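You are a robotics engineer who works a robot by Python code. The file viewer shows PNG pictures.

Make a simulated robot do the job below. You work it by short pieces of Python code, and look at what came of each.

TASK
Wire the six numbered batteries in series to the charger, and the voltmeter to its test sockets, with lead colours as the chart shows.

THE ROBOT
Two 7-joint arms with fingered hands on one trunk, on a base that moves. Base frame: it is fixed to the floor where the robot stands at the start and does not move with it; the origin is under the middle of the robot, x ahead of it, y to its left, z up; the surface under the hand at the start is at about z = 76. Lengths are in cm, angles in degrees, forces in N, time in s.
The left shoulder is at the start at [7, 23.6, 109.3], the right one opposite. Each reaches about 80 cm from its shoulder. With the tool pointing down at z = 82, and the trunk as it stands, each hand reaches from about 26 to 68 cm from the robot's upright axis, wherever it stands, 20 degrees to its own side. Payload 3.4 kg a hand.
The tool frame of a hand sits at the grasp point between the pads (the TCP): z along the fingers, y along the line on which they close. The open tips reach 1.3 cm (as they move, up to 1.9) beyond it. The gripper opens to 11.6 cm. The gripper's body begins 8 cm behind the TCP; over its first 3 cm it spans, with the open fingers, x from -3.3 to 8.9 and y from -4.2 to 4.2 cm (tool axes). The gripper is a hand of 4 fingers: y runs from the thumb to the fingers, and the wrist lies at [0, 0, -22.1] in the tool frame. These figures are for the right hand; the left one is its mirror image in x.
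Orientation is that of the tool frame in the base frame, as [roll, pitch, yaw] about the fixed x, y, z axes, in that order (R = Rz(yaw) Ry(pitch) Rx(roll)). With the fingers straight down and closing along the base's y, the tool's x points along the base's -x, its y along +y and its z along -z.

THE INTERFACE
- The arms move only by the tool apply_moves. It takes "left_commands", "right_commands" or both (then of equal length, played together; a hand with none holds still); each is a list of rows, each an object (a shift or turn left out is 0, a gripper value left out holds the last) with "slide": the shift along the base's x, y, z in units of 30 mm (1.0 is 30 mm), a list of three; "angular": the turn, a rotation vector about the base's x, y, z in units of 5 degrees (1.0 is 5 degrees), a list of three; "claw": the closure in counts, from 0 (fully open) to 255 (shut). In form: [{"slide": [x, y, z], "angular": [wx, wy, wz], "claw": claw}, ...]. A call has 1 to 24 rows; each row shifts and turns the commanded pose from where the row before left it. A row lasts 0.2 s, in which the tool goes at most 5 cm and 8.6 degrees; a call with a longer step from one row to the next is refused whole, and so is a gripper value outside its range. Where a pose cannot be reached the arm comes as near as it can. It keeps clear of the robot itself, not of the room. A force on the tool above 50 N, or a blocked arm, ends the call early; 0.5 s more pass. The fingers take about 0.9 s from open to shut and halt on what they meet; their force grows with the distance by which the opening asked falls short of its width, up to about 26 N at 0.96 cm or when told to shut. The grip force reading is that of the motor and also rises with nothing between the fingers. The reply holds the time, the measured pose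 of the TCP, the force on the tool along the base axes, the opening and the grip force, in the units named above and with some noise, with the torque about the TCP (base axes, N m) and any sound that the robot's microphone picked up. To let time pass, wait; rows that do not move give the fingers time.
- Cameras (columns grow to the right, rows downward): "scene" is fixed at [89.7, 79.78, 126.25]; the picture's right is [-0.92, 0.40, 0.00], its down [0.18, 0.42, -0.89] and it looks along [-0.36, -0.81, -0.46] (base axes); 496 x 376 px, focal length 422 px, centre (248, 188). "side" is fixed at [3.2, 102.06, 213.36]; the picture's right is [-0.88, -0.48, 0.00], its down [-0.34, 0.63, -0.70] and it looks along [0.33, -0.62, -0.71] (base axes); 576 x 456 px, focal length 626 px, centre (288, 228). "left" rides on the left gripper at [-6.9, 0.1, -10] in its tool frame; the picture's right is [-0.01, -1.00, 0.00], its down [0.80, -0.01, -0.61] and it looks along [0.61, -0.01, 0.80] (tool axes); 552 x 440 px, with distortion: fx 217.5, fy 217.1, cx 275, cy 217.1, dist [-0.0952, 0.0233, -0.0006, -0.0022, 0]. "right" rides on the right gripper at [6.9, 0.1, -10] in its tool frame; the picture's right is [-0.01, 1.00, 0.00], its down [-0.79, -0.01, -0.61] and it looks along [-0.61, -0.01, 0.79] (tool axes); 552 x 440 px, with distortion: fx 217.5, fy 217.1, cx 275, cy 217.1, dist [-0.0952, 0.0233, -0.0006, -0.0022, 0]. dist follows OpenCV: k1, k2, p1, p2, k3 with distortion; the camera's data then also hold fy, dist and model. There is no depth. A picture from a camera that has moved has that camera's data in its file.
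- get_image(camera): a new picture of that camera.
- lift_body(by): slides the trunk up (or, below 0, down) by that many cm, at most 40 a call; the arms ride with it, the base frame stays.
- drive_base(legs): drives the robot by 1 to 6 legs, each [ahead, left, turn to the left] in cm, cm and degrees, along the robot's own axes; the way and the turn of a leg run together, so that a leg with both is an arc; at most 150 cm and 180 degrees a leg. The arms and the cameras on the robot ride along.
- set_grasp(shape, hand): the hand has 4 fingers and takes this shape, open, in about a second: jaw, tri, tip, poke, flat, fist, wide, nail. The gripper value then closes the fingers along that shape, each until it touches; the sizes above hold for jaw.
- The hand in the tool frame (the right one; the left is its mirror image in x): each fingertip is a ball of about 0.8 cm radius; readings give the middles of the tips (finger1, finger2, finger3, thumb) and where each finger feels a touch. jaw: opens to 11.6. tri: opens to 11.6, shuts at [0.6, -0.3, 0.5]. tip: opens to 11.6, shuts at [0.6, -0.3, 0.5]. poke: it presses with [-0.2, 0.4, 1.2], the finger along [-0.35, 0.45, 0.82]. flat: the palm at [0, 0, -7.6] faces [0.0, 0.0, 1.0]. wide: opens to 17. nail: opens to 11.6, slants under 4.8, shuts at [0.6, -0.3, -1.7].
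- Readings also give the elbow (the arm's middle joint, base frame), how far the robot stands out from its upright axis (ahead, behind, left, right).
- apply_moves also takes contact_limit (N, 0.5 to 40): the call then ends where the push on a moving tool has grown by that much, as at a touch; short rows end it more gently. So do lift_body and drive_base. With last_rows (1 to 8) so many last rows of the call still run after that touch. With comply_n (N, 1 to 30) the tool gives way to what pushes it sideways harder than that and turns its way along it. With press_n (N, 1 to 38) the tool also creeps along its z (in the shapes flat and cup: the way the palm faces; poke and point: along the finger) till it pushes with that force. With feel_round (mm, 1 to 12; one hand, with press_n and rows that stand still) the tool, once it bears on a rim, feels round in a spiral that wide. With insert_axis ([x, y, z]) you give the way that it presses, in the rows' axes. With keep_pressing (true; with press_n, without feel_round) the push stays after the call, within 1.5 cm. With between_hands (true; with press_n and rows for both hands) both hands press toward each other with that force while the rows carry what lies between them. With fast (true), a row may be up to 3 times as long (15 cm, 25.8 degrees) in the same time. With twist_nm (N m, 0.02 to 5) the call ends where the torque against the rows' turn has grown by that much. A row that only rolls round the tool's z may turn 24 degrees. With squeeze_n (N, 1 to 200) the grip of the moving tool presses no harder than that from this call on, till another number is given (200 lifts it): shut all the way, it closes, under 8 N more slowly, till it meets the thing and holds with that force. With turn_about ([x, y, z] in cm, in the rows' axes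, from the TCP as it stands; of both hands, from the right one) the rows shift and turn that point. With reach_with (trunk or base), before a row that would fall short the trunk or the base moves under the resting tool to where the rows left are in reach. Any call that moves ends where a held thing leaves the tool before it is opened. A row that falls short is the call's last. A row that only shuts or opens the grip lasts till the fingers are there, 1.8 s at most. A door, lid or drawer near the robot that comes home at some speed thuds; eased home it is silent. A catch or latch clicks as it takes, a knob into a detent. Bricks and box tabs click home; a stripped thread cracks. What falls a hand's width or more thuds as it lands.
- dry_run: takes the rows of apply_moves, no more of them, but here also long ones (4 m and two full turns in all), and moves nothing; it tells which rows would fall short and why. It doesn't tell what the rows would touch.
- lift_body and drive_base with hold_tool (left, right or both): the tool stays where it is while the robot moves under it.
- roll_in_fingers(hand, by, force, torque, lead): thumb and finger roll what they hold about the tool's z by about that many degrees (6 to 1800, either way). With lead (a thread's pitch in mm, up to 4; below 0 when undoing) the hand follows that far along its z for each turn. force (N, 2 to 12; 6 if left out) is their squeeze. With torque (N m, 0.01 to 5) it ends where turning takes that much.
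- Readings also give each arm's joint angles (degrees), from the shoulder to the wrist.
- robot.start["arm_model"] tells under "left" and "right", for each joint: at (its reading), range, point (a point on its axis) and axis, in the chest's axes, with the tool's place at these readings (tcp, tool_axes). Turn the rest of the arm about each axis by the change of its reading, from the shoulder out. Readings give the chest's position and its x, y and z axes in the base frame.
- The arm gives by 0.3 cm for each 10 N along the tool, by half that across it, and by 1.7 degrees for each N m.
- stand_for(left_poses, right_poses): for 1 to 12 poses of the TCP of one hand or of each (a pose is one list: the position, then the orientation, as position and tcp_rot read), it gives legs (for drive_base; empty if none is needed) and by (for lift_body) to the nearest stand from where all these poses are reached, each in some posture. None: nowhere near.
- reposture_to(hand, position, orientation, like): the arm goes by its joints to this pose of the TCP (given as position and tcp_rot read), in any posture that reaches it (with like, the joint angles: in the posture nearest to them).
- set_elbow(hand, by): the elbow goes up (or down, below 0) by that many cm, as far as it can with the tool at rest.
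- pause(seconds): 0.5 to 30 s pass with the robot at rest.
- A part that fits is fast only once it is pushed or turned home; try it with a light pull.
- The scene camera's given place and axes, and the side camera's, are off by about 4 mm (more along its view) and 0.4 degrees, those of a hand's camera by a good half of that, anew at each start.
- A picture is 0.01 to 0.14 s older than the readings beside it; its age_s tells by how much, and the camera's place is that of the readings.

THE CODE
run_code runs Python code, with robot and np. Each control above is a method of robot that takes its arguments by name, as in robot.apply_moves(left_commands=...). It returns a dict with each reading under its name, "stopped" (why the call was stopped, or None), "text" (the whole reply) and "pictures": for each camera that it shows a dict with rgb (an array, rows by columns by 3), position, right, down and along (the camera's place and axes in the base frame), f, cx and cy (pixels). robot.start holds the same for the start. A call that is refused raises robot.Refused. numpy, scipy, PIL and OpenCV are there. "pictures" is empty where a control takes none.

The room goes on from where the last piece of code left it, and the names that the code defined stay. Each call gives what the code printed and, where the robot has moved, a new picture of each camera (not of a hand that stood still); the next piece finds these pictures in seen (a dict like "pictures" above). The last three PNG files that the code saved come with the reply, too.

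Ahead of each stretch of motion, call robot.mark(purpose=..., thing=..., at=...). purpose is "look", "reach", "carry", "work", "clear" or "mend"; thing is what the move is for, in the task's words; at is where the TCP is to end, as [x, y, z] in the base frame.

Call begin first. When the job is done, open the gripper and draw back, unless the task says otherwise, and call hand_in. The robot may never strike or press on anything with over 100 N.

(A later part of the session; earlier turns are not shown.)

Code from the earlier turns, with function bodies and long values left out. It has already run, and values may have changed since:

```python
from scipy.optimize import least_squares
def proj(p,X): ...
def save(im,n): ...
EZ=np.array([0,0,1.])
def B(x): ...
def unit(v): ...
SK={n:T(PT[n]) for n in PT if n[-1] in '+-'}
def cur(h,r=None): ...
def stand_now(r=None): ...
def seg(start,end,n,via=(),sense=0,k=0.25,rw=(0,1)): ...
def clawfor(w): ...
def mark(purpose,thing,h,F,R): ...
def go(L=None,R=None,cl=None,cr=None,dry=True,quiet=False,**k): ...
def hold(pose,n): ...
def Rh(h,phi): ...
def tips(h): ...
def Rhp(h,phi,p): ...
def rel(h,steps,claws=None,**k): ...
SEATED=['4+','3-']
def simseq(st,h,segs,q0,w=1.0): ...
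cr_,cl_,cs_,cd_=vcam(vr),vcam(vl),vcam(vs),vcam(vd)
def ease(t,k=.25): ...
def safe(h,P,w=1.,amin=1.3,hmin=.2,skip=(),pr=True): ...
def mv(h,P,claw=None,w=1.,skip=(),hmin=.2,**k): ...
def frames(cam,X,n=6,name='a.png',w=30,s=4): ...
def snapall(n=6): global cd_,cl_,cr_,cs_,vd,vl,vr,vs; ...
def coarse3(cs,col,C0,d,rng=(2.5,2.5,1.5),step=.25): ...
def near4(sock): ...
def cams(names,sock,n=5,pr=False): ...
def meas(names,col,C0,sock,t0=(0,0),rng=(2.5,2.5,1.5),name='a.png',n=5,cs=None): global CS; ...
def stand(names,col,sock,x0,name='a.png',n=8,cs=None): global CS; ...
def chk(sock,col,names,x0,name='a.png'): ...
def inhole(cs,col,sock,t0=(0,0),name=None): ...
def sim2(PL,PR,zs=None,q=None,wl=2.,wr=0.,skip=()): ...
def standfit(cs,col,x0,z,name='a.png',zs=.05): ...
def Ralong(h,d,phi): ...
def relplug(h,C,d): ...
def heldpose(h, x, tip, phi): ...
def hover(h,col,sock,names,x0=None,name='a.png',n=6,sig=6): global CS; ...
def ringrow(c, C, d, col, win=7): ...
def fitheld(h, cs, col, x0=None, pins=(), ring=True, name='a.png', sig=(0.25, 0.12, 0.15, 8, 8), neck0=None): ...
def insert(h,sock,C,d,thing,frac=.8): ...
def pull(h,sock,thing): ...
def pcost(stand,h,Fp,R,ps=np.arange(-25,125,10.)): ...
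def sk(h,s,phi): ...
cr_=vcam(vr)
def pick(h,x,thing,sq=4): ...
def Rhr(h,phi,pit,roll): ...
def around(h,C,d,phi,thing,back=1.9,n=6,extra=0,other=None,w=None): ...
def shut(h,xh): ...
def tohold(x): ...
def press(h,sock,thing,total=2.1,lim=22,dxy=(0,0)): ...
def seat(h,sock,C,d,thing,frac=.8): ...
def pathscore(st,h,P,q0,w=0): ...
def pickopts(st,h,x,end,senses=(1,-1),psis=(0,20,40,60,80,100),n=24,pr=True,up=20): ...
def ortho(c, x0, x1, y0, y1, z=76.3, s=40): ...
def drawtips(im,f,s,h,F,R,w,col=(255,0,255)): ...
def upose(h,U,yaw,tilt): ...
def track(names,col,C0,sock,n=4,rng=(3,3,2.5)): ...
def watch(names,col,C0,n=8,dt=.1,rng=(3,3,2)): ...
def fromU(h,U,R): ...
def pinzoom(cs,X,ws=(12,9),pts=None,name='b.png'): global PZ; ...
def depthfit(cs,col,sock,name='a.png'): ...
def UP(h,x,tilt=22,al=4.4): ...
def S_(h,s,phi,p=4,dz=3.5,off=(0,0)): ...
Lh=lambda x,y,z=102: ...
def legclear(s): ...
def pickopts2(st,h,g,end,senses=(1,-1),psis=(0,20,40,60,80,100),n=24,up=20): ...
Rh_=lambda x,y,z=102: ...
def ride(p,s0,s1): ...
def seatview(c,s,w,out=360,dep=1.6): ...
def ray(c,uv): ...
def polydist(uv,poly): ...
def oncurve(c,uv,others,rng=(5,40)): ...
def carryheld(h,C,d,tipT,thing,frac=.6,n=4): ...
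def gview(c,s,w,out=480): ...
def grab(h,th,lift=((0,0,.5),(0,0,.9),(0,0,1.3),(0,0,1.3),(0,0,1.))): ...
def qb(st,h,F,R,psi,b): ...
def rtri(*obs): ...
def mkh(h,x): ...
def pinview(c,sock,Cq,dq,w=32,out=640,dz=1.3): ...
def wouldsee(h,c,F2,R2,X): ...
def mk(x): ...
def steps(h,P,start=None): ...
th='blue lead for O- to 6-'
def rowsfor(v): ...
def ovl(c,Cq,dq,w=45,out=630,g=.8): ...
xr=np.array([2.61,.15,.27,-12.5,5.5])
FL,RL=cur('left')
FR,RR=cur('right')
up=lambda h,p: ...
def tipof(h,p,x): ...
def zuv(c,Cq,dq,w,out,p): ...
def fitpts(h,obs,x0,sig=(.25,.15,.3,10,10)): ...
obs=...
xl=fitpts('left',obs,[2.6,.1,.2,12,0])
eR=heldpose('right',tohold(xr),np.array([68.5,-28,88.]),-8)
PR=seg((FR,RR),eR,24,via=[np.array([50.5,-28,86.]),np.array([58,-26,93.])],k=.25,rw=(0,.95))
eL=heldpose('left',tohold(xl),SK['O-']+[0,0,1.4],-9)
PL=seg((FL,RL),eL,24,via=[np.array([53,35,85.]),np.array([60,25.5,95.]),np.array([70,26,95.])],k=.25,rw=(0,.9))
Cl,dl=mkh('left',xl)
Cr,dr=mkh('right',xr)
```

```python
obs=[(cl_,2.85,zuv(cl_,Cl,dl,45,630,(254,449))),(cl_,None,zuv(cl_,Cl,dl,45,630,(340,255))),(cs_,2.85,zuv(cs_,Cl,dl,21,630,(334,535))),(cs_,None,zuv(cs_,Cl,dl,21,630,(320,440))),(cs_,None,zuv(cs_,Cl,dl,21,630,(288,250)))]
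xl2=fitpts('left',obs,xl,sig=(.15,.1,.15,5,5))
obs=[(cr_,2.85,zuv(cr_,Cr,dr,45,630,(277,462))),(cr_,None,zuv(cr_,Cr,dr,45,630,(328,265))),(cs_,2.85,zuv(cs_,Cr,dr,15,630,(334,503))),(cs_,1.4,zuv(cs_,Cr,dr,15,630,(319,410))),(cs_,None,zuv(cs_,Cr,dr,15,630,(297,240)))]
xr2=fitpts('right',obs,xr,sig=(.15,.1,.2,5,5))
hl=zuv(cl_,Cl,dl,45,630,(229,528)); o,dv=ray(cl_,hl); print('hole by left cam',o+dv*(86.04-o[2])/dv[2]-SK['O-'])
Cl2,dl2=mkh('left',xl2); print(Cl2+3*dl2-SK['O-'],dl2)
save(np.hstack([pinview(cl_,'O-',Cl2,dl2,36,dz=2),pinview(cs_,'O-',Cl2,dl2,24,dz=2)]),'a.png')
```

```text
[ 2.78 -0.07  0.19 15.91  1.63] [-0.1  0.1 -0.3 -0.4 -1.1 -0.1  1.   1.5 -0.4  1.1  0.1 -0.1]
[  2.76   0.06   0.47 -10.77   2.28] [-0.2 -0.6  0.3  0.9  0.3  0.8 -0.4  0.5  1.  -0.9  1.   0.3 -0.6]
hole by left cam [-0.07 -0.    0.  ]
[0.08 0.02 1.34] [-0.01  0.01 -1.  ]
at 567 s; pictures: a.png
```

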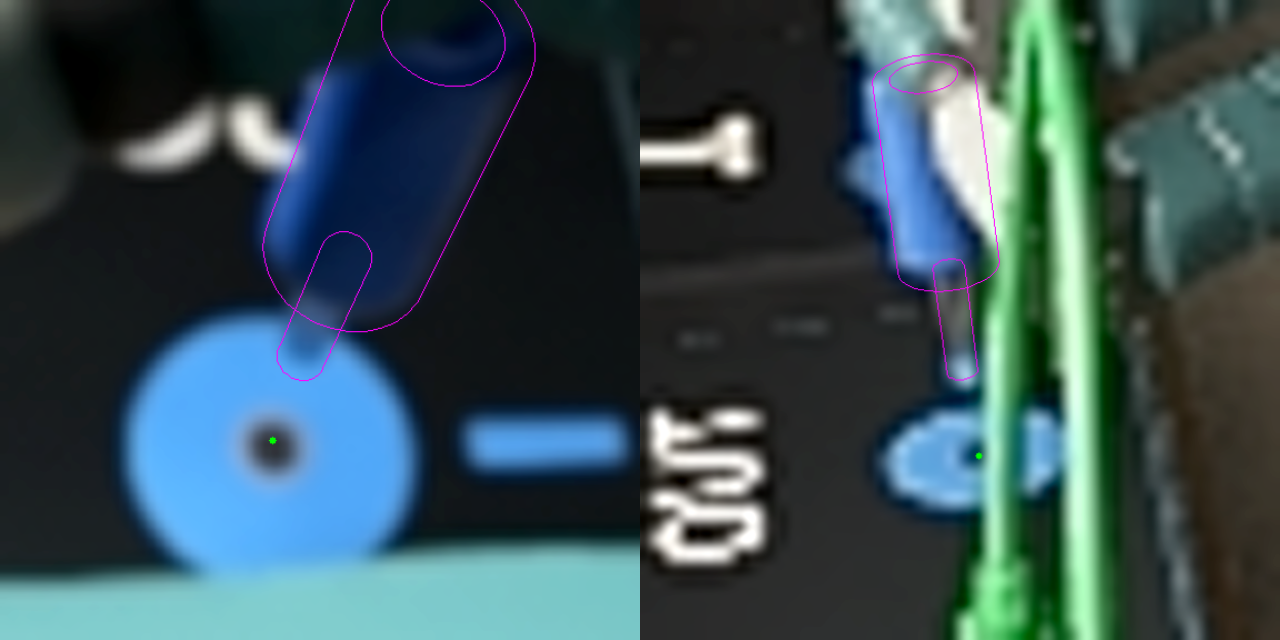

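```python
dep=insert('left','O-',Cl2,dl2,th); tips('left')
snapall(8)
Cq=SK['O-']+[0,0,3-.6]
save(np.hstack([pinview(cl_,'O-',Cq,-EZ,36,dz=2),pinview(cs_,'O-',Cq,-EZ,24,dz=2)]),'a.png')
```

```text
t 568.9 stopped: None stand [ 22.76  17.47  13.28 120.57]
  left F [76.08 25.88 91.06] z [ 0.99 -0.17 -0.03] w 0.0 g 12.8 f [0.2  0.03 1.2 ] q [ -3  -9 -27  93 -39  -8 135] el [26.3 37.  93.4]
    left_touch : [None, [2.06, 0.31, -1.79], [2.26, -0.14, -1.69], None]
    right_touch : [None, [-2.33, 0.13, -1.46], [-2.33, -0.39, -1.55], None]
pin depth 0.74
   tips [[-1.86, 0.67, -1.76], [1.82, 0.59, -1.76], [2.0, -0.59, -1.76], [-1.93, -0.46, -1.64]] touch [None, [2.06, 0.31, -1.79], [2.26, -0.14, -1.69], None]
at 569 s; pictures: scene, left, side, a.png
```

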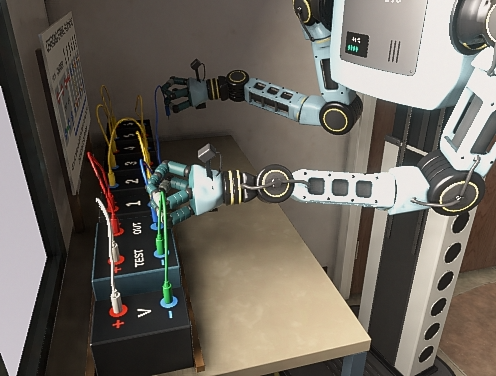

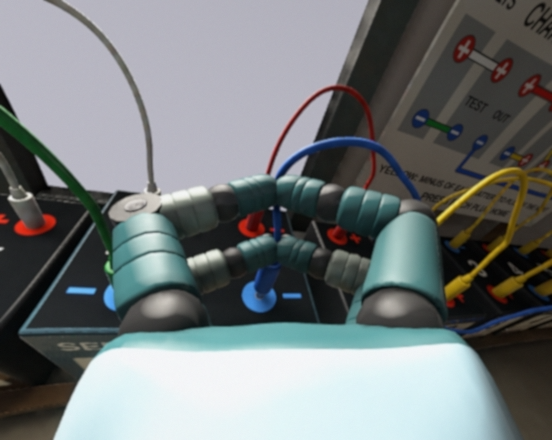

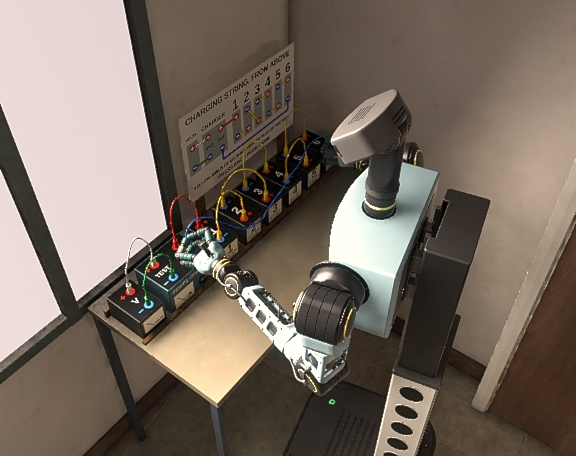

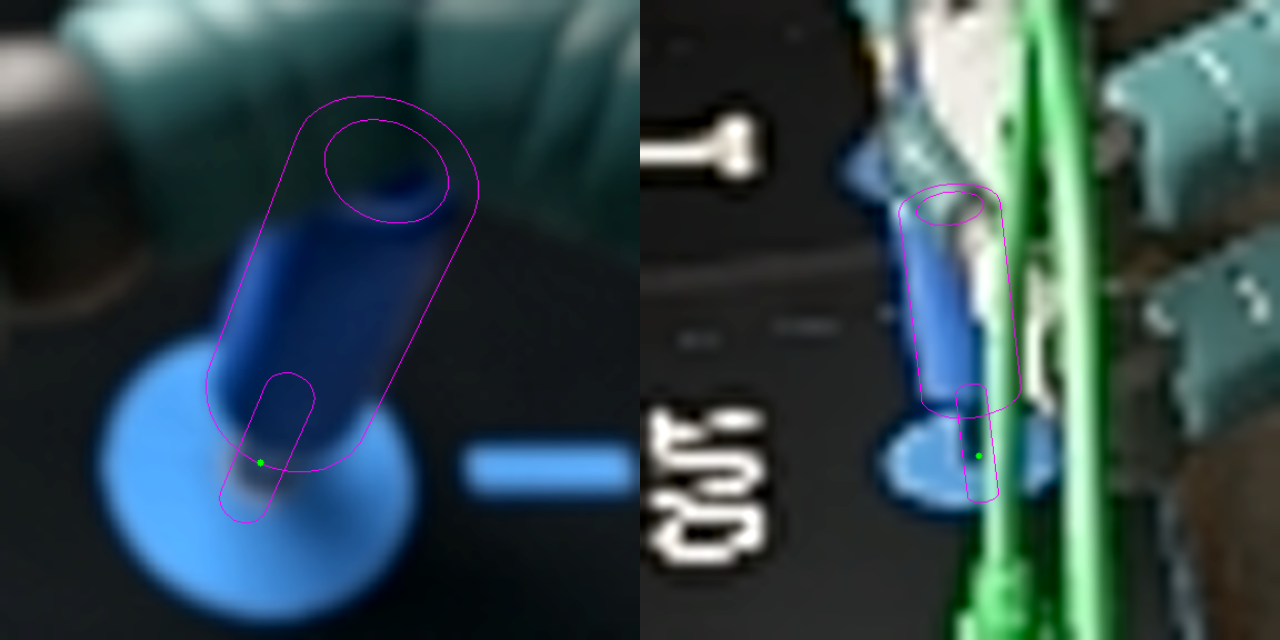

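```python
F,R=cur('left'); Rg=Rh('left',-9); Fg=SK['O-']+[0,0,4.72]-.08*Rg[:,2]
P=[(F,R)]+seg((F,R),(Fg,Rg),4,k=.3)
sim2(P,[cur('right')],wl=1.7)
mark('reach',th+': grip on the neck for pressing','left',Fg,Rg)
go(L=P,cl=clawfor(1.7))
snapall(6)
Cq=SK['O-']+[0,0,3-.55]; v=relplug('left',Cq,-EZ)
save(np.hstack([pinview(cl_,'O-',Cq,-EZ,44,dz=2.5),pinview(cs_,'O-',Cq,-EZ,24,dz=2)]),'a.png')
```

```text
left [ -4 -12 -25  91 -51  -3 128] psi -1 m 10 j 6 arm {} hand {'charger': 2.5, 'T-': 0.9}
   right [-19 -10  59 120  77 -38  14] psi -13 m 13 j 0 arm {} hand {}
   between 24.8 (row 4)
t 572.1 stopped: None stand [ 22.79  17.48  13.28 120.61]
  left F [76.42 25.73 90.76] z [ 0.99 -0.15 -0.  ] w 1.85 g 0.0 f [-0.52  0.13  0.2 ] q [ -1  -8 -29  91 -70  -8 152] el [27.1 37.4 93.8]
    right_touch : [None, [-2.23, 0.08, -1.52], [-2.26, -0.36, -1.52], None]
axis in hand y -0.03 z -0.08 along 2.27 d [1. 0. 0.]
at 572 s; pictures: scene, left, side, a.png
```

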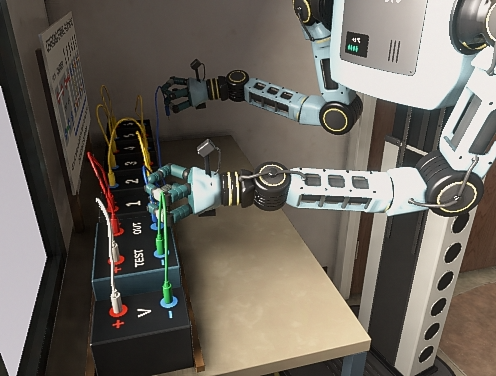

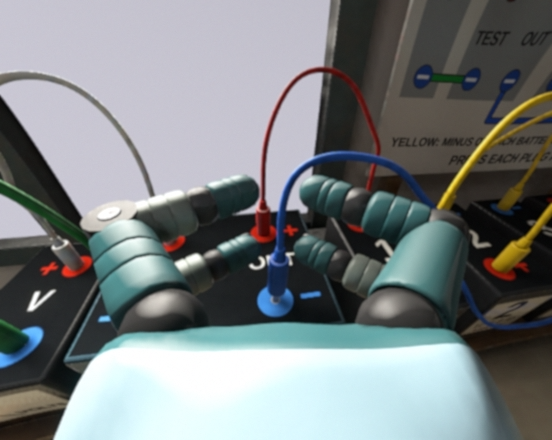

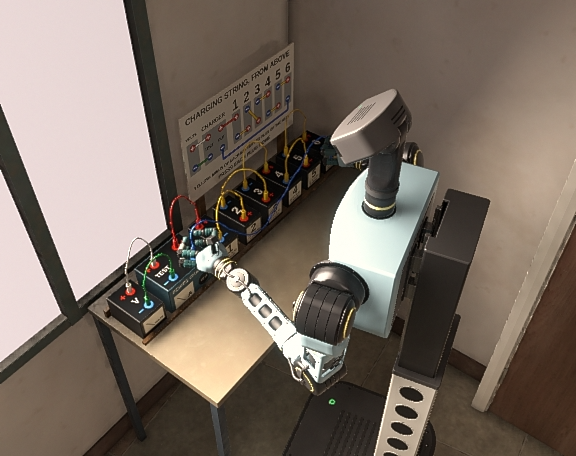

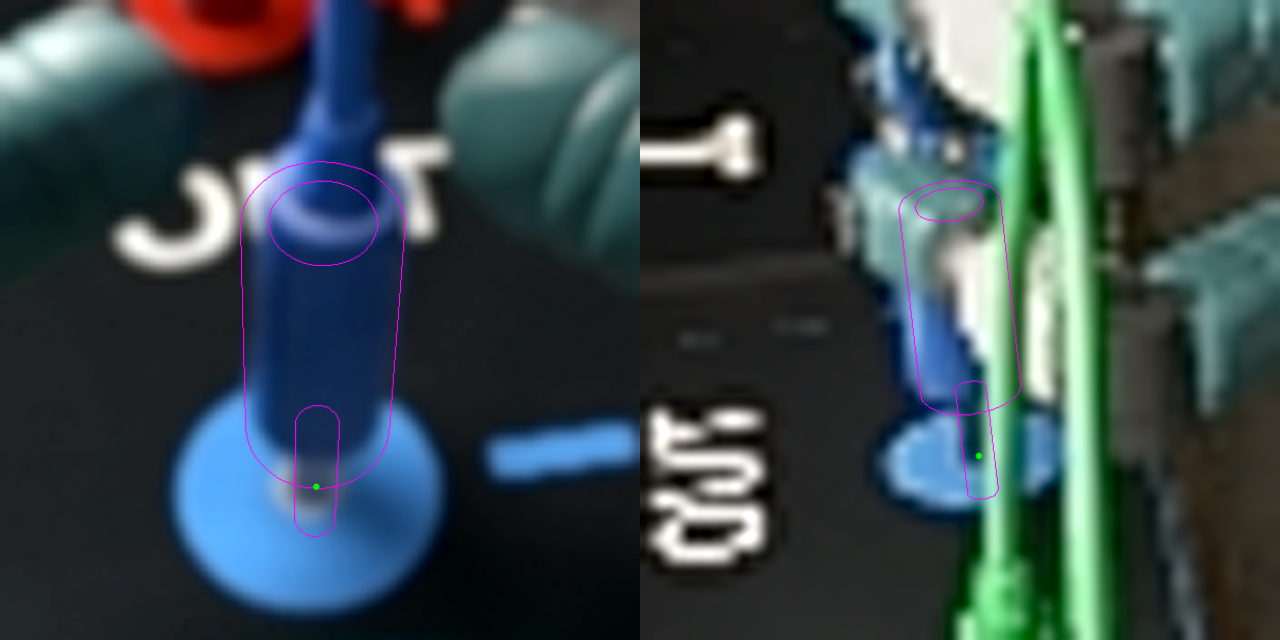

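```python
ok=shut('left',np.array([2.22,-.05,.05,0,0])); print(ok)
if ok:
    ok2=press('left','O-',th,total=2.3)
    if ok2:
        pull('left','O-',th); SEATED.append('O-')
snapall(4)
save(np.hstack([seatview(cl_,'O-',45),seatview(cs_,'O-',24)]),'a.png')
```

```text
t 574.0 stopped: None stand [ 22.78  17.49  13.28 120.61]
  left F [76.41 25.75 90.78] z [ 0.99 -0.15 -0.  ] w 0.0 g 21.8 f [-0.48  0.22  0.24] q [ -1  -8 -30  91 -70  -8 152] el [26.9 37.5 93.6]
    left_touch : [None, [1.95, 0.19, -1.76], [1.94, -0.27, -1.72], None]
    right_touch : [None, [-2.33, 0.15, -1.5], [-2.33, -0.44, -1.47], None]
   tips [[-1.87, 0.56, -1.61], [1.89, 0.73, -1.84], [1.89, -0.88, -1.76], [-2.01, -0.39, -1.76]] touch [None, [1.95, 0.19, -1.76], [1.94, -0.27, -1.72], None]
True
t 576.6 stopped: stopped in row 8 (left hand): the force on the tool changed by as much as was asked; the commanded pose now lies on the row's line, as far along as the tool got stand [ 22.55  17.49  13.28 120.61]
  left F [76.28 25.62 89.38] z [ 0.99 -0.15 -0.01] w 0.0 g 26.1 f [-2.34  2.89 15.  ] q [ -1  -7 -30  88 -84  -8 167] el [27.  37.6 93.5]
    left_touch : [None, [1.89, 0.33, -1.65], [1.86, -0.38, -1.72], None]
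    right_touch : [None, [-2.33, 0.12, -1.58], [-2.31, -0.38, -1.51], None]
    heard : snap
    stopped in row 8 (left hand) : the force on the tool changed by as much as was asked; the commanded pose now lies on the row's line, as far along as the tool got
   tips [[-1.87, 0.56, -1.61], [1.89, 0.73, -1.84], [1.96, -0.76, -1.81], [-2.01, -0.39, -1.76]] touch [None, [1.89, 0.33, -1.65], [1.86, -0.38, -1.72], None]
t 578.0 stopped: None stand [ 22.88  17.45  13.28 120.61]
  left F [76.42 25.83 90.07] z [ 0.99 -0.15 -0.01] w 0.0 g 26.0 f [-1.58  0.33 -2.57] q [ -1  -6 -31  90 -75  -9 159] el [27.2 38.2 93.9]
    left_touch : [None, [2.36, 0.04, -1.78], [2.32, -0.28, -1.9], None]
    right_touch : [None, [-2.25, 0.2, -1.5], [-2.33, -0.4, -1.47], None]
   tips [[-1.87, 0.56, -1.61], [1.91, 0.53, -1.8], [1.9, -0.56, -1.95], [-2.01, -0.39, -1.76]] touch [None, [2.36, 0.04, -1.78], [2.32, -0.28, -1.9], None]
at 578 s; pictures: scene, left, side, a.png
```

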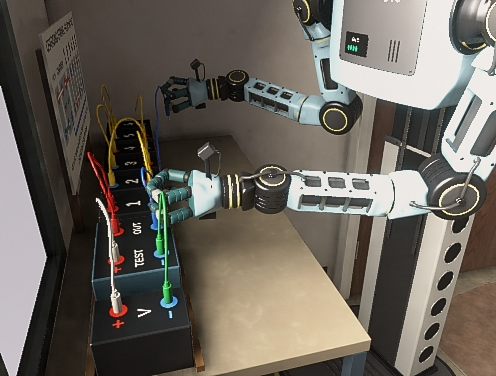

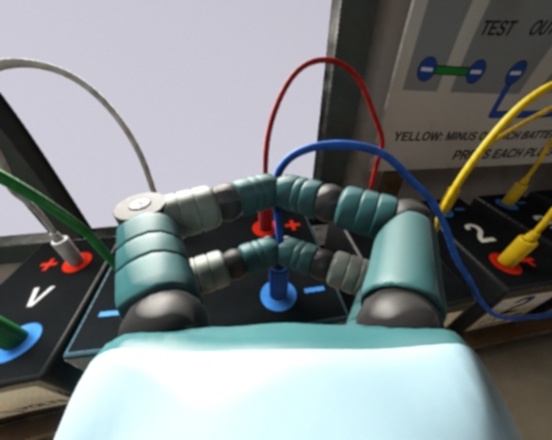

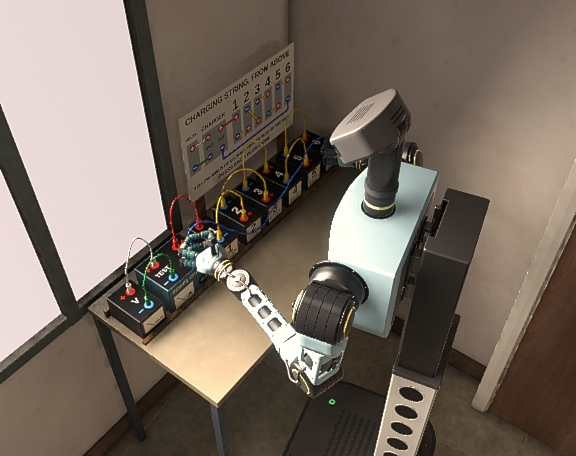

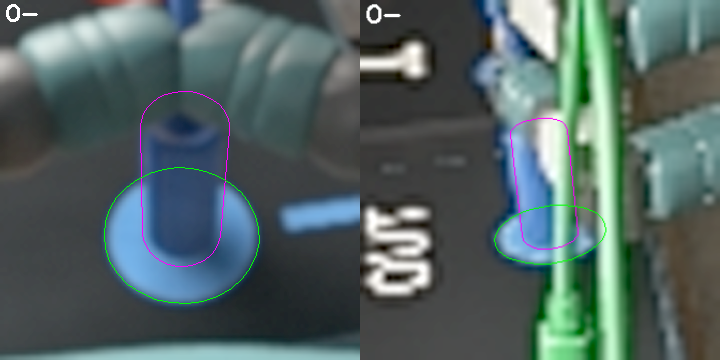

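```python
snapall(10)
Cr,dr=mkh('right',xr2); save(np.hstack([ovl(cr_,Cr,dr),ovl(cs_,Cr,dr,15)]),'b.png')
FL,RL=cur('left'); FR,RR=cur('right')
eL=(np.array([64.5,27.5,93.5]),Rhp('left',-25,15))
PL=hold((FL,RL),2)+seg((FL,RL),eL,12,via=[FL-6*RL[:,2]+[0,0,.5]],k=.3,rw=(.35,1))
for ph in (-18,-12,-6):
    eR=heldpose('right',tohold(xr2),SK['6-']+[0,0,1.3],ph)
    PR=hold((FR,RR),4)+seg((FR,RR),eR,10,via=[np.array([70,-35,93.5])],k=.35)
    print(ph,eR[0]); qL,qR=sim2(PL,PR,wl=2.2,wr=0,skip=('O-',))
    Fh=SK['6-']+[0,0,3.45]
    simseq(stand_now(),'right',[('ins',seg(eR,(eR[0]-[0,0,2.1],eR[1]),4)),('regrip',seg((eR[0]-[0,0,2.1],eR[1]),(Fh+[0,0,1.3],Rh('right',ph)),4)),('press',[(Fh,Rh('right',ph))])],qR,1.7)
```

```text
-18 [ 75.74 -35.67  92.15]
   left [  9  37 -53 126 -14 -34 135] psi 52 m 11 j 10 arm {} hand {'charger': 3.0, 'T-': 1.2}
   right [ -5   3  58  98  75 -27  11] psi -18 m 13 j 3 arm {} hand {}
   between 27.2 (row 0)
   ins q [ -5   2  58  95  82 -27   3] psi -19..-18 m 25 j 3 arm {} hand {'5+': 2.1, 'boxes': 2.9}
   regrip q [ -2   2  61  91  89 -29   4] psi -23..-20 m 24 j 2 arm {} hand {'5+': 2.2}
   press q [  0   1  62  89  92 -30  -1] psi -25..-25 m 24 j 4 arm {} hand {'5+': 2.5, 'boxes': 2.3}
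-12 [ 75.72 -35.72  92.15]
   left [  9  37 -53 126 -14 -34 135] psi 52 m 11 j 10 arm {} hand {'charger': 3.0, 'T-': 1.2}
   right [ -5   5  60  96  82 -35   6] psi -17 m 13 j 3 arm {} hand {}
   between 27.2 (row 0)
   ins q [ -4   4  61  92  87 -35  -1] psi -19..-17 m 27 j 2 arm {} hand {'5+': 2.5, 'boxes': 2.9}
   regrip q [ -2   5  62  88  92 -36   3] psi -21..-19 m 27 j 1 arm {} hand {'5+': 2.6}
   press q [ -1   5  63  86  94 -38  -1] psi -23..-23 m 27 j 4 arm {} hand {'5+': 2.7, 'boxes': 2.3}
-6 [ 75.71 -35.76  92.15]
   left [  9  37 -53 126 -14 -34 135] psi 52 m 11 j 10 arm {} hand {'charger': 3.0, 'T-': 1.2}
   right [ -6   9  61  92  88 -41   2] psi -15 m 13 j 4 arm {} hand {}
   between 27.2 (row 0)
   ins q [ -5   8  62  88  91 -42  -4] psi -17..-15 m 30 j 1 arm {} hand {'5+': 3.0, 'boxes': 3.0}
   regrip q [ -3   9  63  84  95 -43   1] psi -19..-17 m 31 j 1 arm {} hand {'wall': 2.9}
   press q [ -2   9  63  82  97 -44  -2] psi -20..-20 m 31 j 3 arm {} hand {'wall': 2.9, 'boxes': 2.3}
at 578 s; pictures: b.png
```

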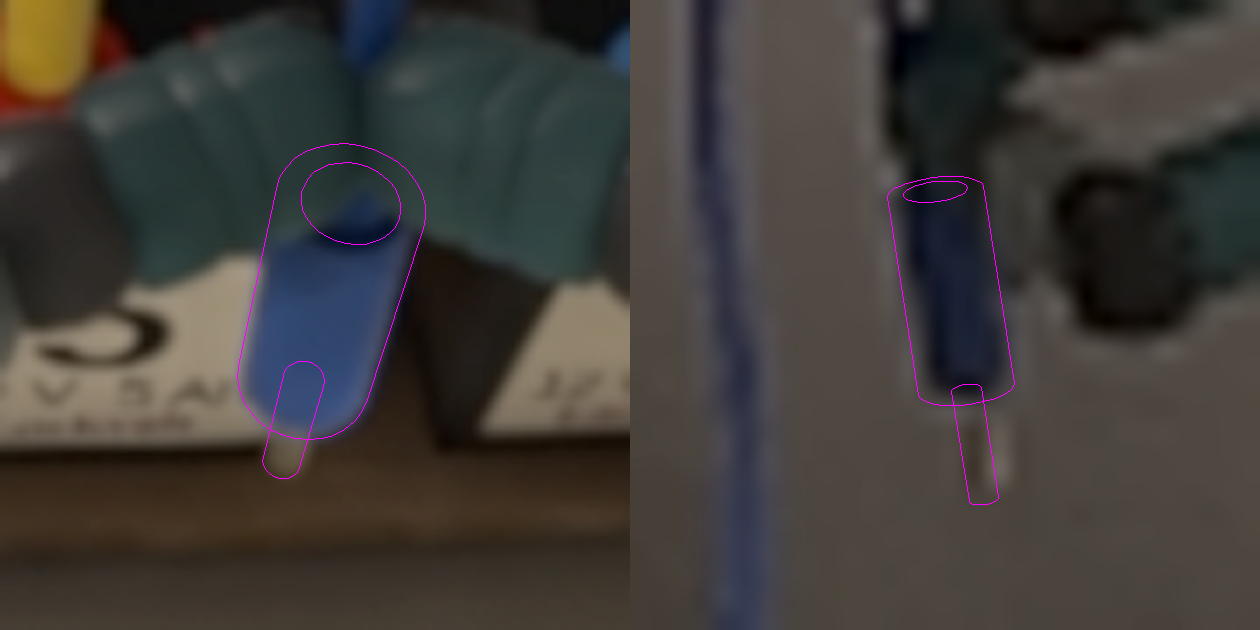

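```python
xr3=np.array([2.7,.08,.38,-11.,2.3])
eR=heldpose('right',tohold(xr3),SK['6-']+[0,0,1.25],-8)
PR=hold((FR,RR),4)+seg((FR,RR),eR,10,via=[np.array([70,-35,93.5])],k=.35)
mark('carry',th,'right',*eR); go(L=PL,R=PR,cl=clawfor(2.2)); tips('right')
snapall(10)
Cr,dr=mkh('right',xr3); print(Cr+3*dr-SK['6-'],dr)
save(np.hstack([pinview(cr_,'6-',Cr,dr,36,dz=2),pinview(cs_,'6-',Cr,dr,16,dz=2),pinview(cd_,'6-',Cr,dr,16,dz=2)]),'a.png')
```

```text
t 582.2 stopped: None stand [ 22.92  17.52  13.28 120.65]
  left F [64.41 27.38 93.59] z [ 0.87 -0.41 -0.26] w 2.17 g 0.0 f [-0.47 -0.27 -0.1 ] q [  8  36 -52 127 -13 -34 133] el [25.6 57.5 97.7]
  right F [ 75.7  -35.63  91.99] z [ 0.99 -0.14 -0.04] w 0.0 g 4.7 f [ 0.17  0.93 -0.3 ] q [ -7   8  60  94  87 -38   3] el [ 34.5 -10.3  93.9]
    right_touch : [None, [-2.31, 0.08, -1.5], [-2.3, -0.38, -1.49], None]
   tips [[1.94, 0.68, -1.63], [-1.9, 0.63, -1.77], [-1.96, -0.77, -1.8], [1.9, -0.46, -1.69]] touch [None, [-2.31, 0.08, -1.5], [-2.3, -0.38, -1.49], None]
[-0.1   0.12  1.26] [ 0.  0. -1.]
at 582 s; pictures: scene, right, left, side, a.png
```

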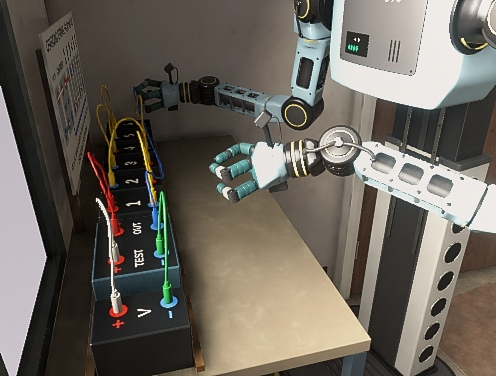

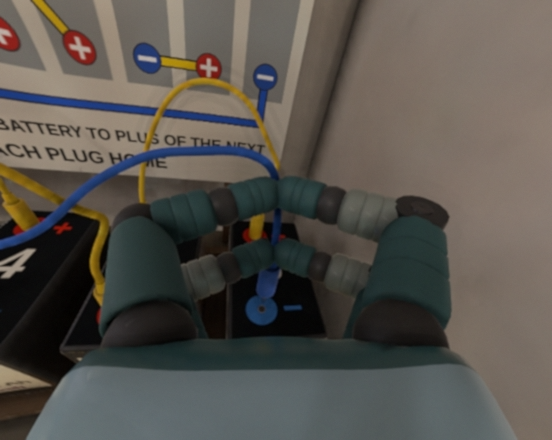

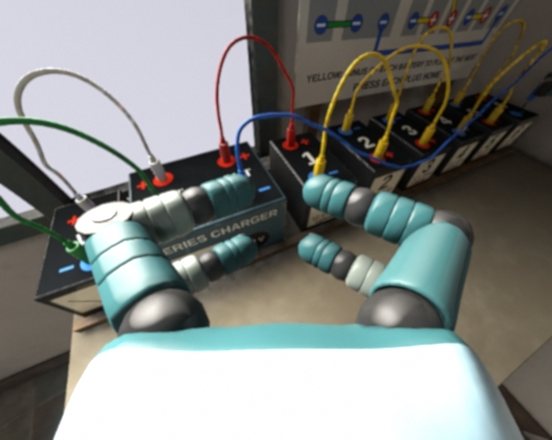

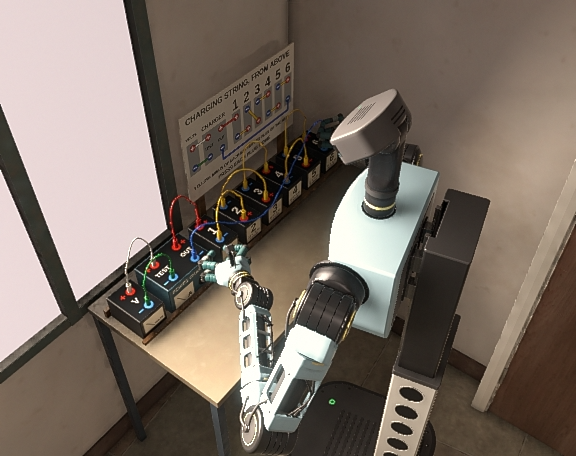

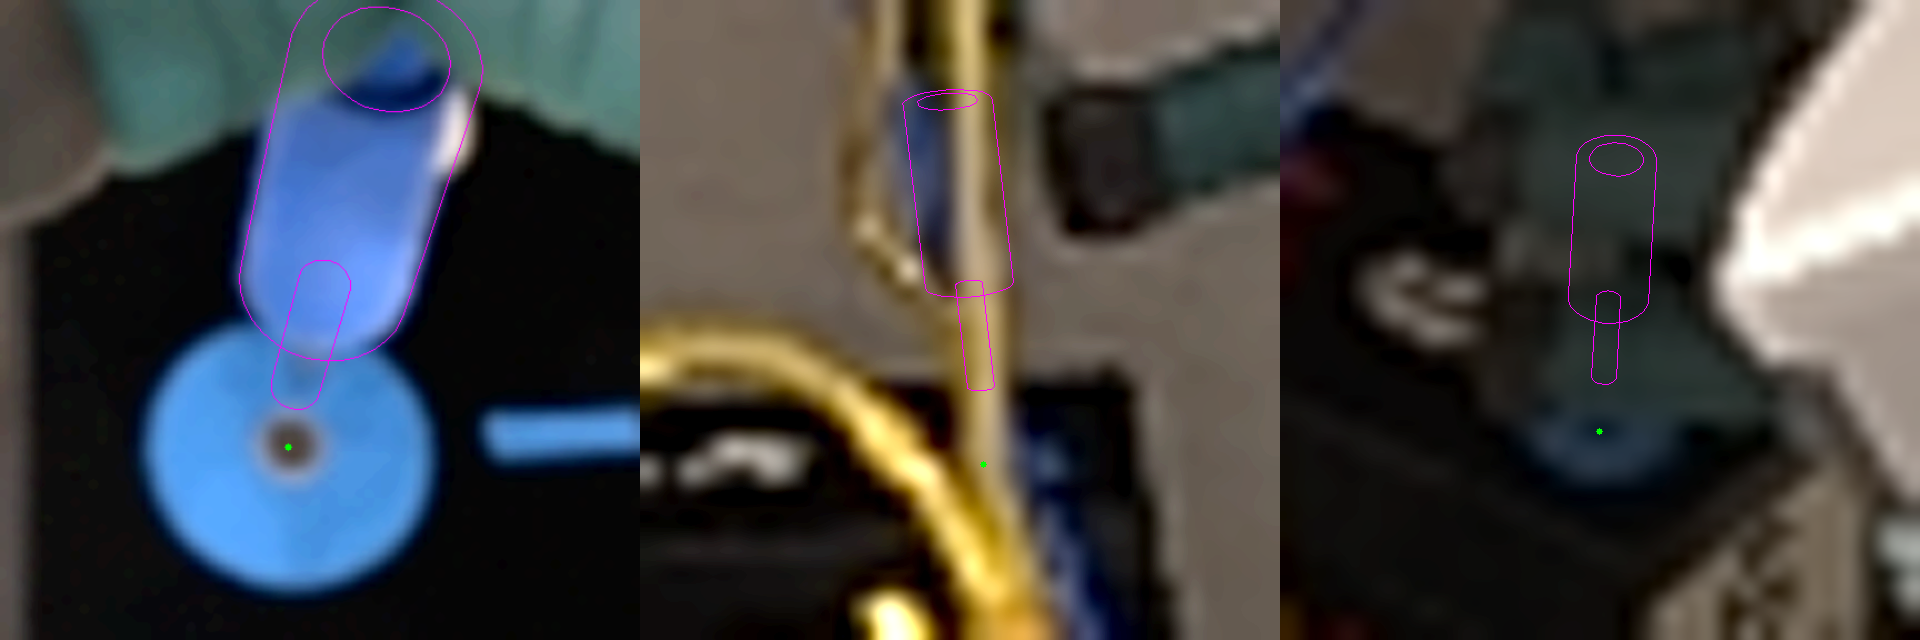

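```python
Cr=Cr+np.array([.07,-.02,-.05])
dep=insert('right','6-',Cr,dr,th); tips('right')
snapall(8)
Cq=SK['6-']+[0,0,3-.55]
save(np.hstack([pinview(cr_,'6-',Cq,-EZ,36,dz=2),pinview(cs_,'6-',Cq,-EZ,16,dz=2)]),'a.png')
```

```text
t 584.2 stopped: None stand [ 22.67  17.66  13.28 120.64]
  right F [ 75.69 -35.72  89.99] z [ 0.99 -0.14 -0.04] w 0.0 g 4.8 f [-0.45 -0.37  2.2 ] q [ -5   7  61  89  91 -39  -3] el [34.9 -9.7 93.8]
    right_touch : [None, [-2.32, 0.09, -1.52], [-2.14, -0.37, -1.54], None]
pin depth 0.79
   tips [[1.94, 0.68, -1.63], [-1.9, 0.63, -1.77], [-1.96, -0.77, -1.8], [1.9, -0.46, -1.69]] touch [None, [-2.32, 0.09, -1.52], [-2.14, -0.37, -1.54], None]
at 584 s; pictures: scene, right, side, a.png
```

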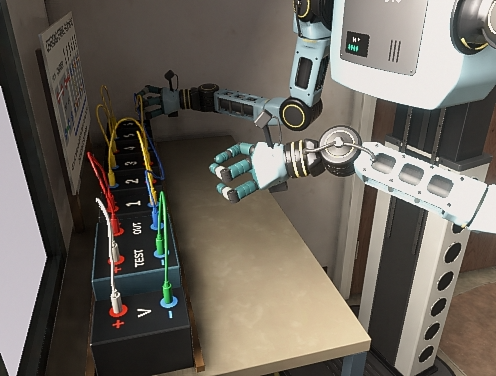

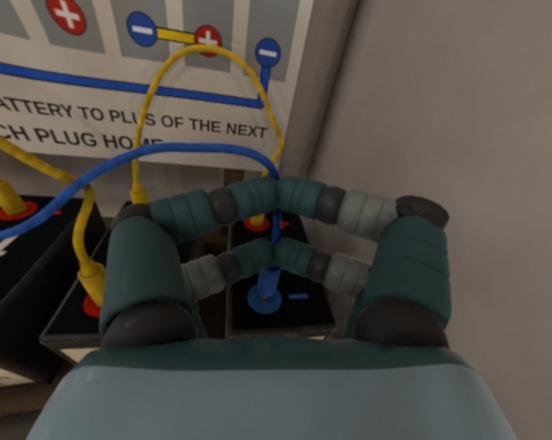

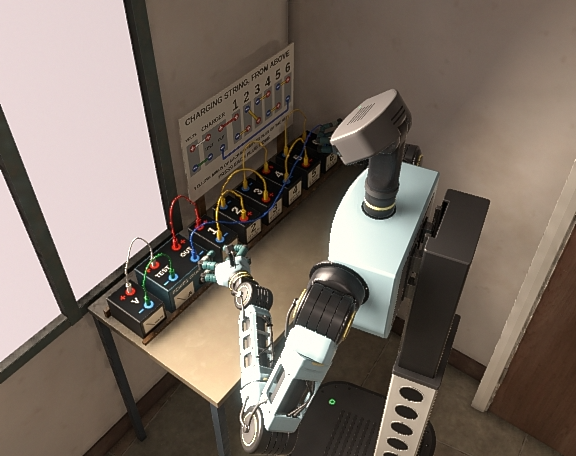

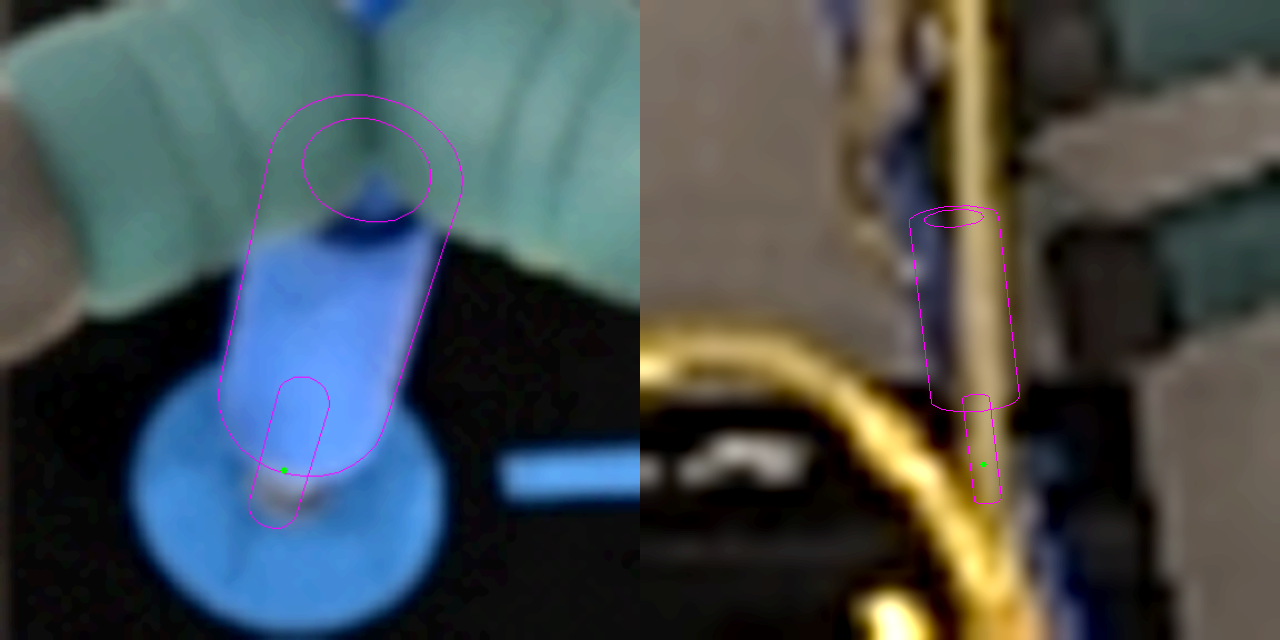

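```python
F,R=cur('right'); Rg=Rh('right',-8); Fg=SK['6-']+[-.08,0,4.72]-.08*Rg[:,2]
P=[(F,R)]+seg((F,R),(Fg,Rg),4,k=.3)
sim2([cur('left')],P,wr=1.7)
mark('reach',th+': grip on the neck for pressing','right',Fg,Rg)
go(R=P,cr=clawfor(1.7))
snapall(8)
Cq=SK['6-']+[0,0,3-.55]; v=relplug('right',Cq,-EZ)
save(np.hstack([pinview(cr_,'6-',Cq,-EZ,44,dz=2.5),pinview(cs_,'6-',Cq,-EZ,16,dz=2)]),'a.png')
```

```text
left [  9  36 -52 126 -13 -34 133] psi 51 m 17 j 1 arm {} hand {}
   right [ -3   8  62  85  95 -41   1] psi -19 m 30 j 1 arm {} hand {'boxes': 2.9, '5+': 2.8}
   between 32.6 (row 3)
t 586.2 stopped: None stand [ 22.75  17.42  13.28 120.49]
  right F [ 76.11 -35.79  89.67] z [ 0.99 -0.15 -0.  ] w 1.68 g 0.1 f [-0.79 -0.12 -0.5 ] q [ -3   8  62  86  94 -41   2] el [35.9 -9.9 93.7]
axis in hand y 0.07 z 0.07 along 2.19 d [-1. -0.  0.]
at 586 s; pictures: scene, right, side, a.png
```

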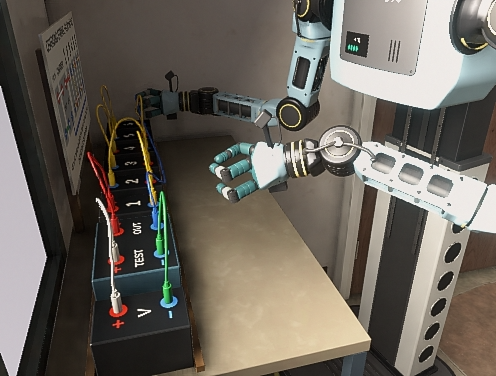

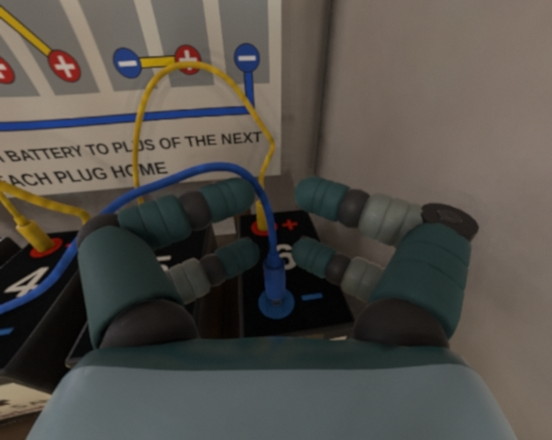

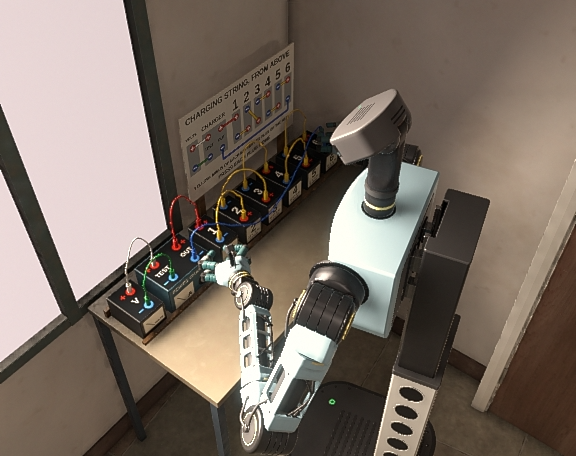

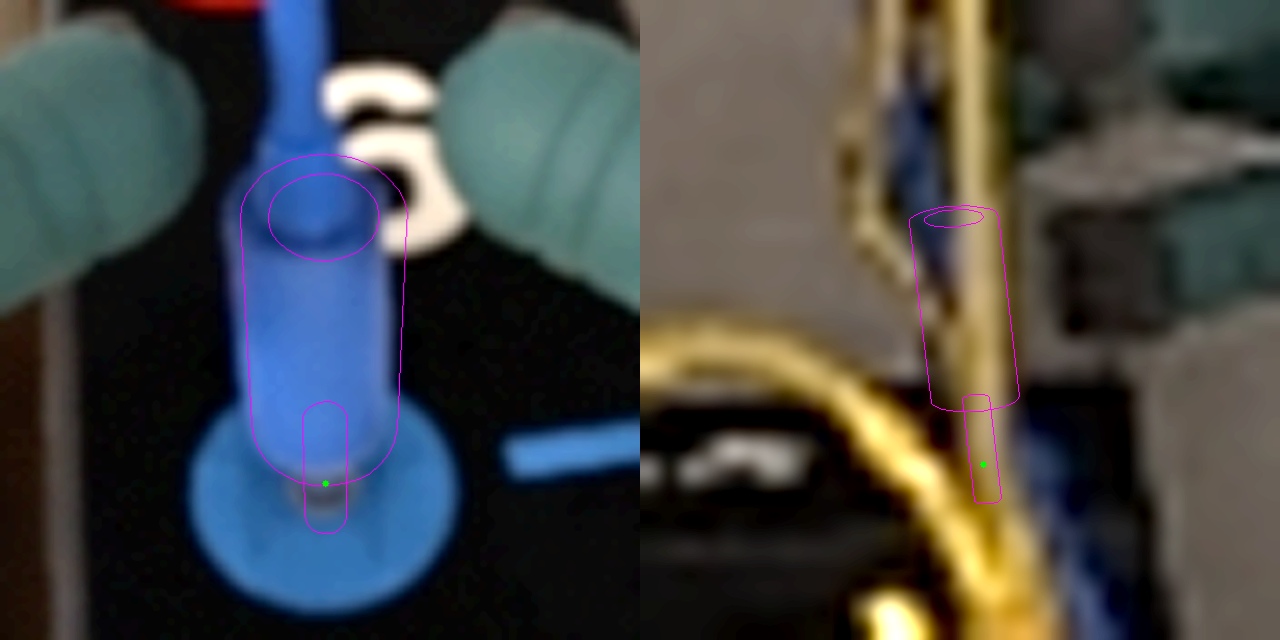

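```python
ok=shut('right',np.array([2.24,.03,.07,0,0])); print(ok)
if ok:
    ok2=press('right','6-',th,total=2.3)
    if ok2:
        pull('right','6-',th); SEATED.append('6-')
snapall(6)
save(np.hstack([seatview(cr_,'6-',45,out=540),seatview(cs_,'6-',18,out=540)]),'a.png')
```

```text
t 588.0 stopped: None stand [ 22.73  17.44  13.28 120.49]
  right F [ 76.06 -35.79  89.7 ] z [ 0.99 -0.14 -0.01] w 0.01 g 5.6 f [-0.04 -0.18  0.28] q [ -3   8  62  86  94 -41   2] el [36.  -9.8 93.9]
    right_touch : [None, [-2.02, 0.35, -1.5], [-1.96, -0.16, -1.55], None]
   tips [[1.87, 0.65, -1.57], [-1.85, 0.74, -1.8], [-1.87, -0.75, -1.85], [1.83, -0.51, -1.54]] touch [None, [-2.02, 0.35, -1.5], [-1.96, -0.16, -1.55], None]
True
t 590.3 stopped: None stand [ 22.44  17.82  13.27 120.59]
  right F [ 75.84 -35.79  88.21] z [ 0.99 -0.14 -0.  ] w 0.01 g 9.0 f [-3.47  0.2  15.9 ] q [ -2   7  63  83  96 -42  -2] el [36.6 -9.7 93.8]
    right_touch : [None, [-2.11, 0.5, -1.6], [-2.09, -0.31, -1.58], None]
    heard : snap
   tips [[1.86, 0.64, -1.63], [-1.93, 0.91, -1.79], [-1.87, -0.75, -1.85], [1.89, -0.54, -1.71]] touch [None, [-2.11, 0.5, -1.6], [-2.09, -0.31, -1.58], None]
t 591.4 stopped: None stand [ 22.68  17.55  13.27 120.62]
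  right F [ 75.93 -35.83  88.42] z [ 0.99 -0.14 -0.01] w 0.01 g 5.6 f [-3.67  1.31  0.14] q [ -3   7  63  84  96 -42  -1] el [36.  -9.4 93.5]
    right_touch : [None, [-1.9, 0.48, -1.44], [-2.0, -0.24, -1.59], None]
   tips [[1.86, 0.64, -1.63], [-1.93, 0.91, -1.79], [-1.87, -0.75, -1.85], [1.89, -0.54, -1.71]] touch [None, [-1.9, 0.48, -1.44], [-2.0, -0.24, -1.59], None]
at 591 s; pictures: scene, right, side, a.png
```

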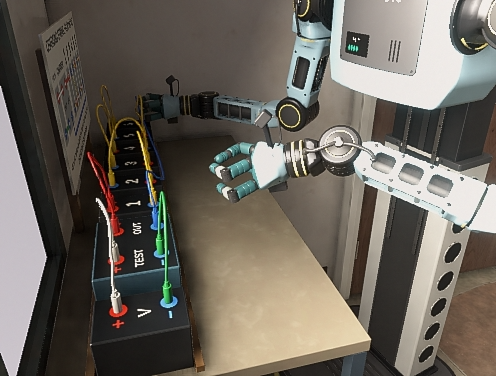

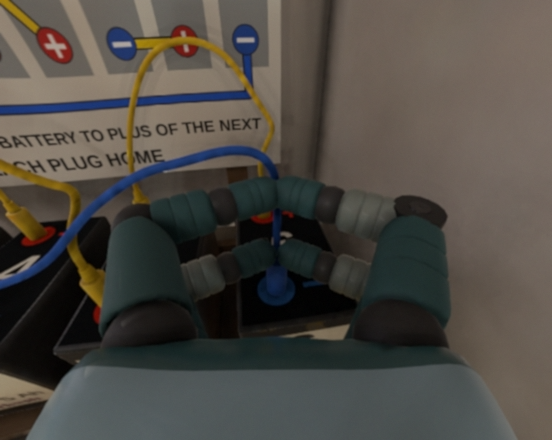

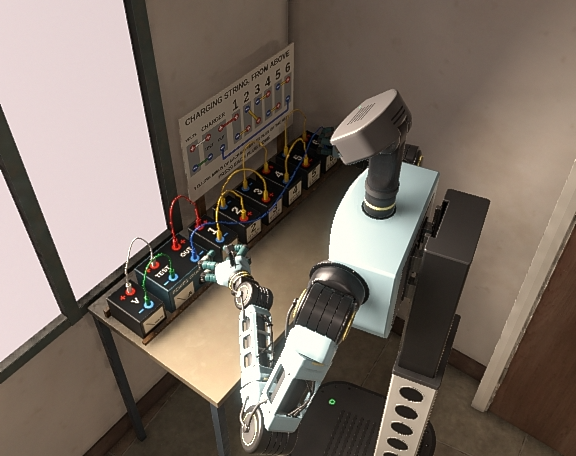

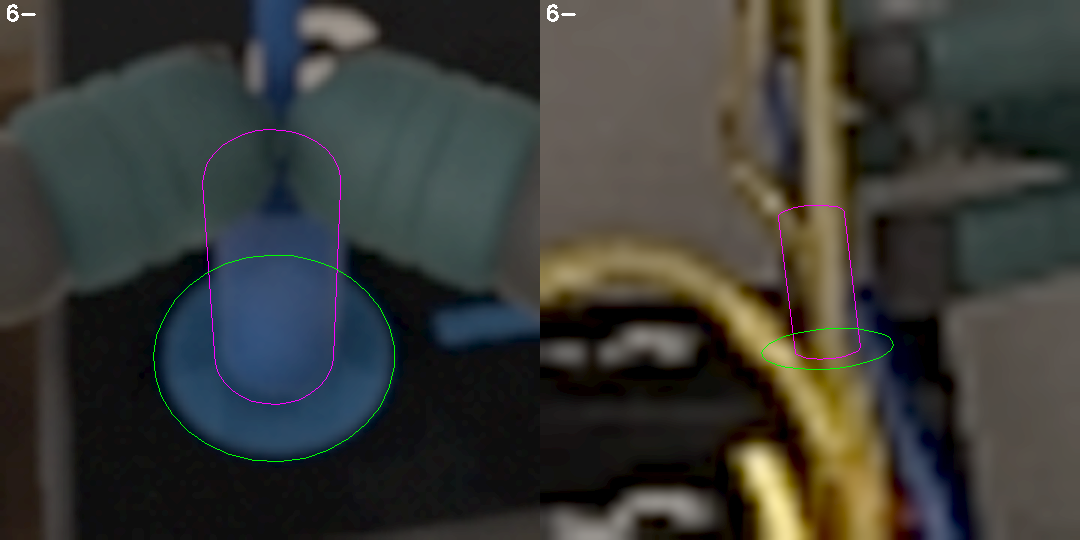

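```python
F,R=cur('right'); mark('work',th+': light pull on plug in 6-','right',F+[.1,0,.35],R)
rel('right',[[.06,0,.18],[.04,0,.17],[0,0,0],[0,0,0]]); tips('right')
snapall(6)
save(np.hstack([seatview(cr_,'6-',45,out=540),seatview(cs_,'6-',18,out=540)]),'a.png')
```

```text
t 592.3 stopped: None stand [ 22.66  17.42  13.27 120.55]
  right F [ 75.91 -35.81  88.6 ] z [ 0.99 -0.14 -0.01] w 0.01 g 4.8 f [-4.1   1.42 -0.56] q [ -3   7  63  84  95 -41   0] el [36.  -9.4 93.5]
    right_touch : [None, [-2.03, 0.37, -1.47], [-1.92, -0.25, -1.49], None]
   tips [[1.86, 0.64, -1.63], [-1.93, 0.91, -1.79], [-1.87, -0.75, -1.85], [1.89, -0.54, -1.71]] touch [None, [-2.03, 0.37, -1.47], [-1.92, -0.25, -1.49], None]
at 592 s; pictures: scene, right, side, a.png
```

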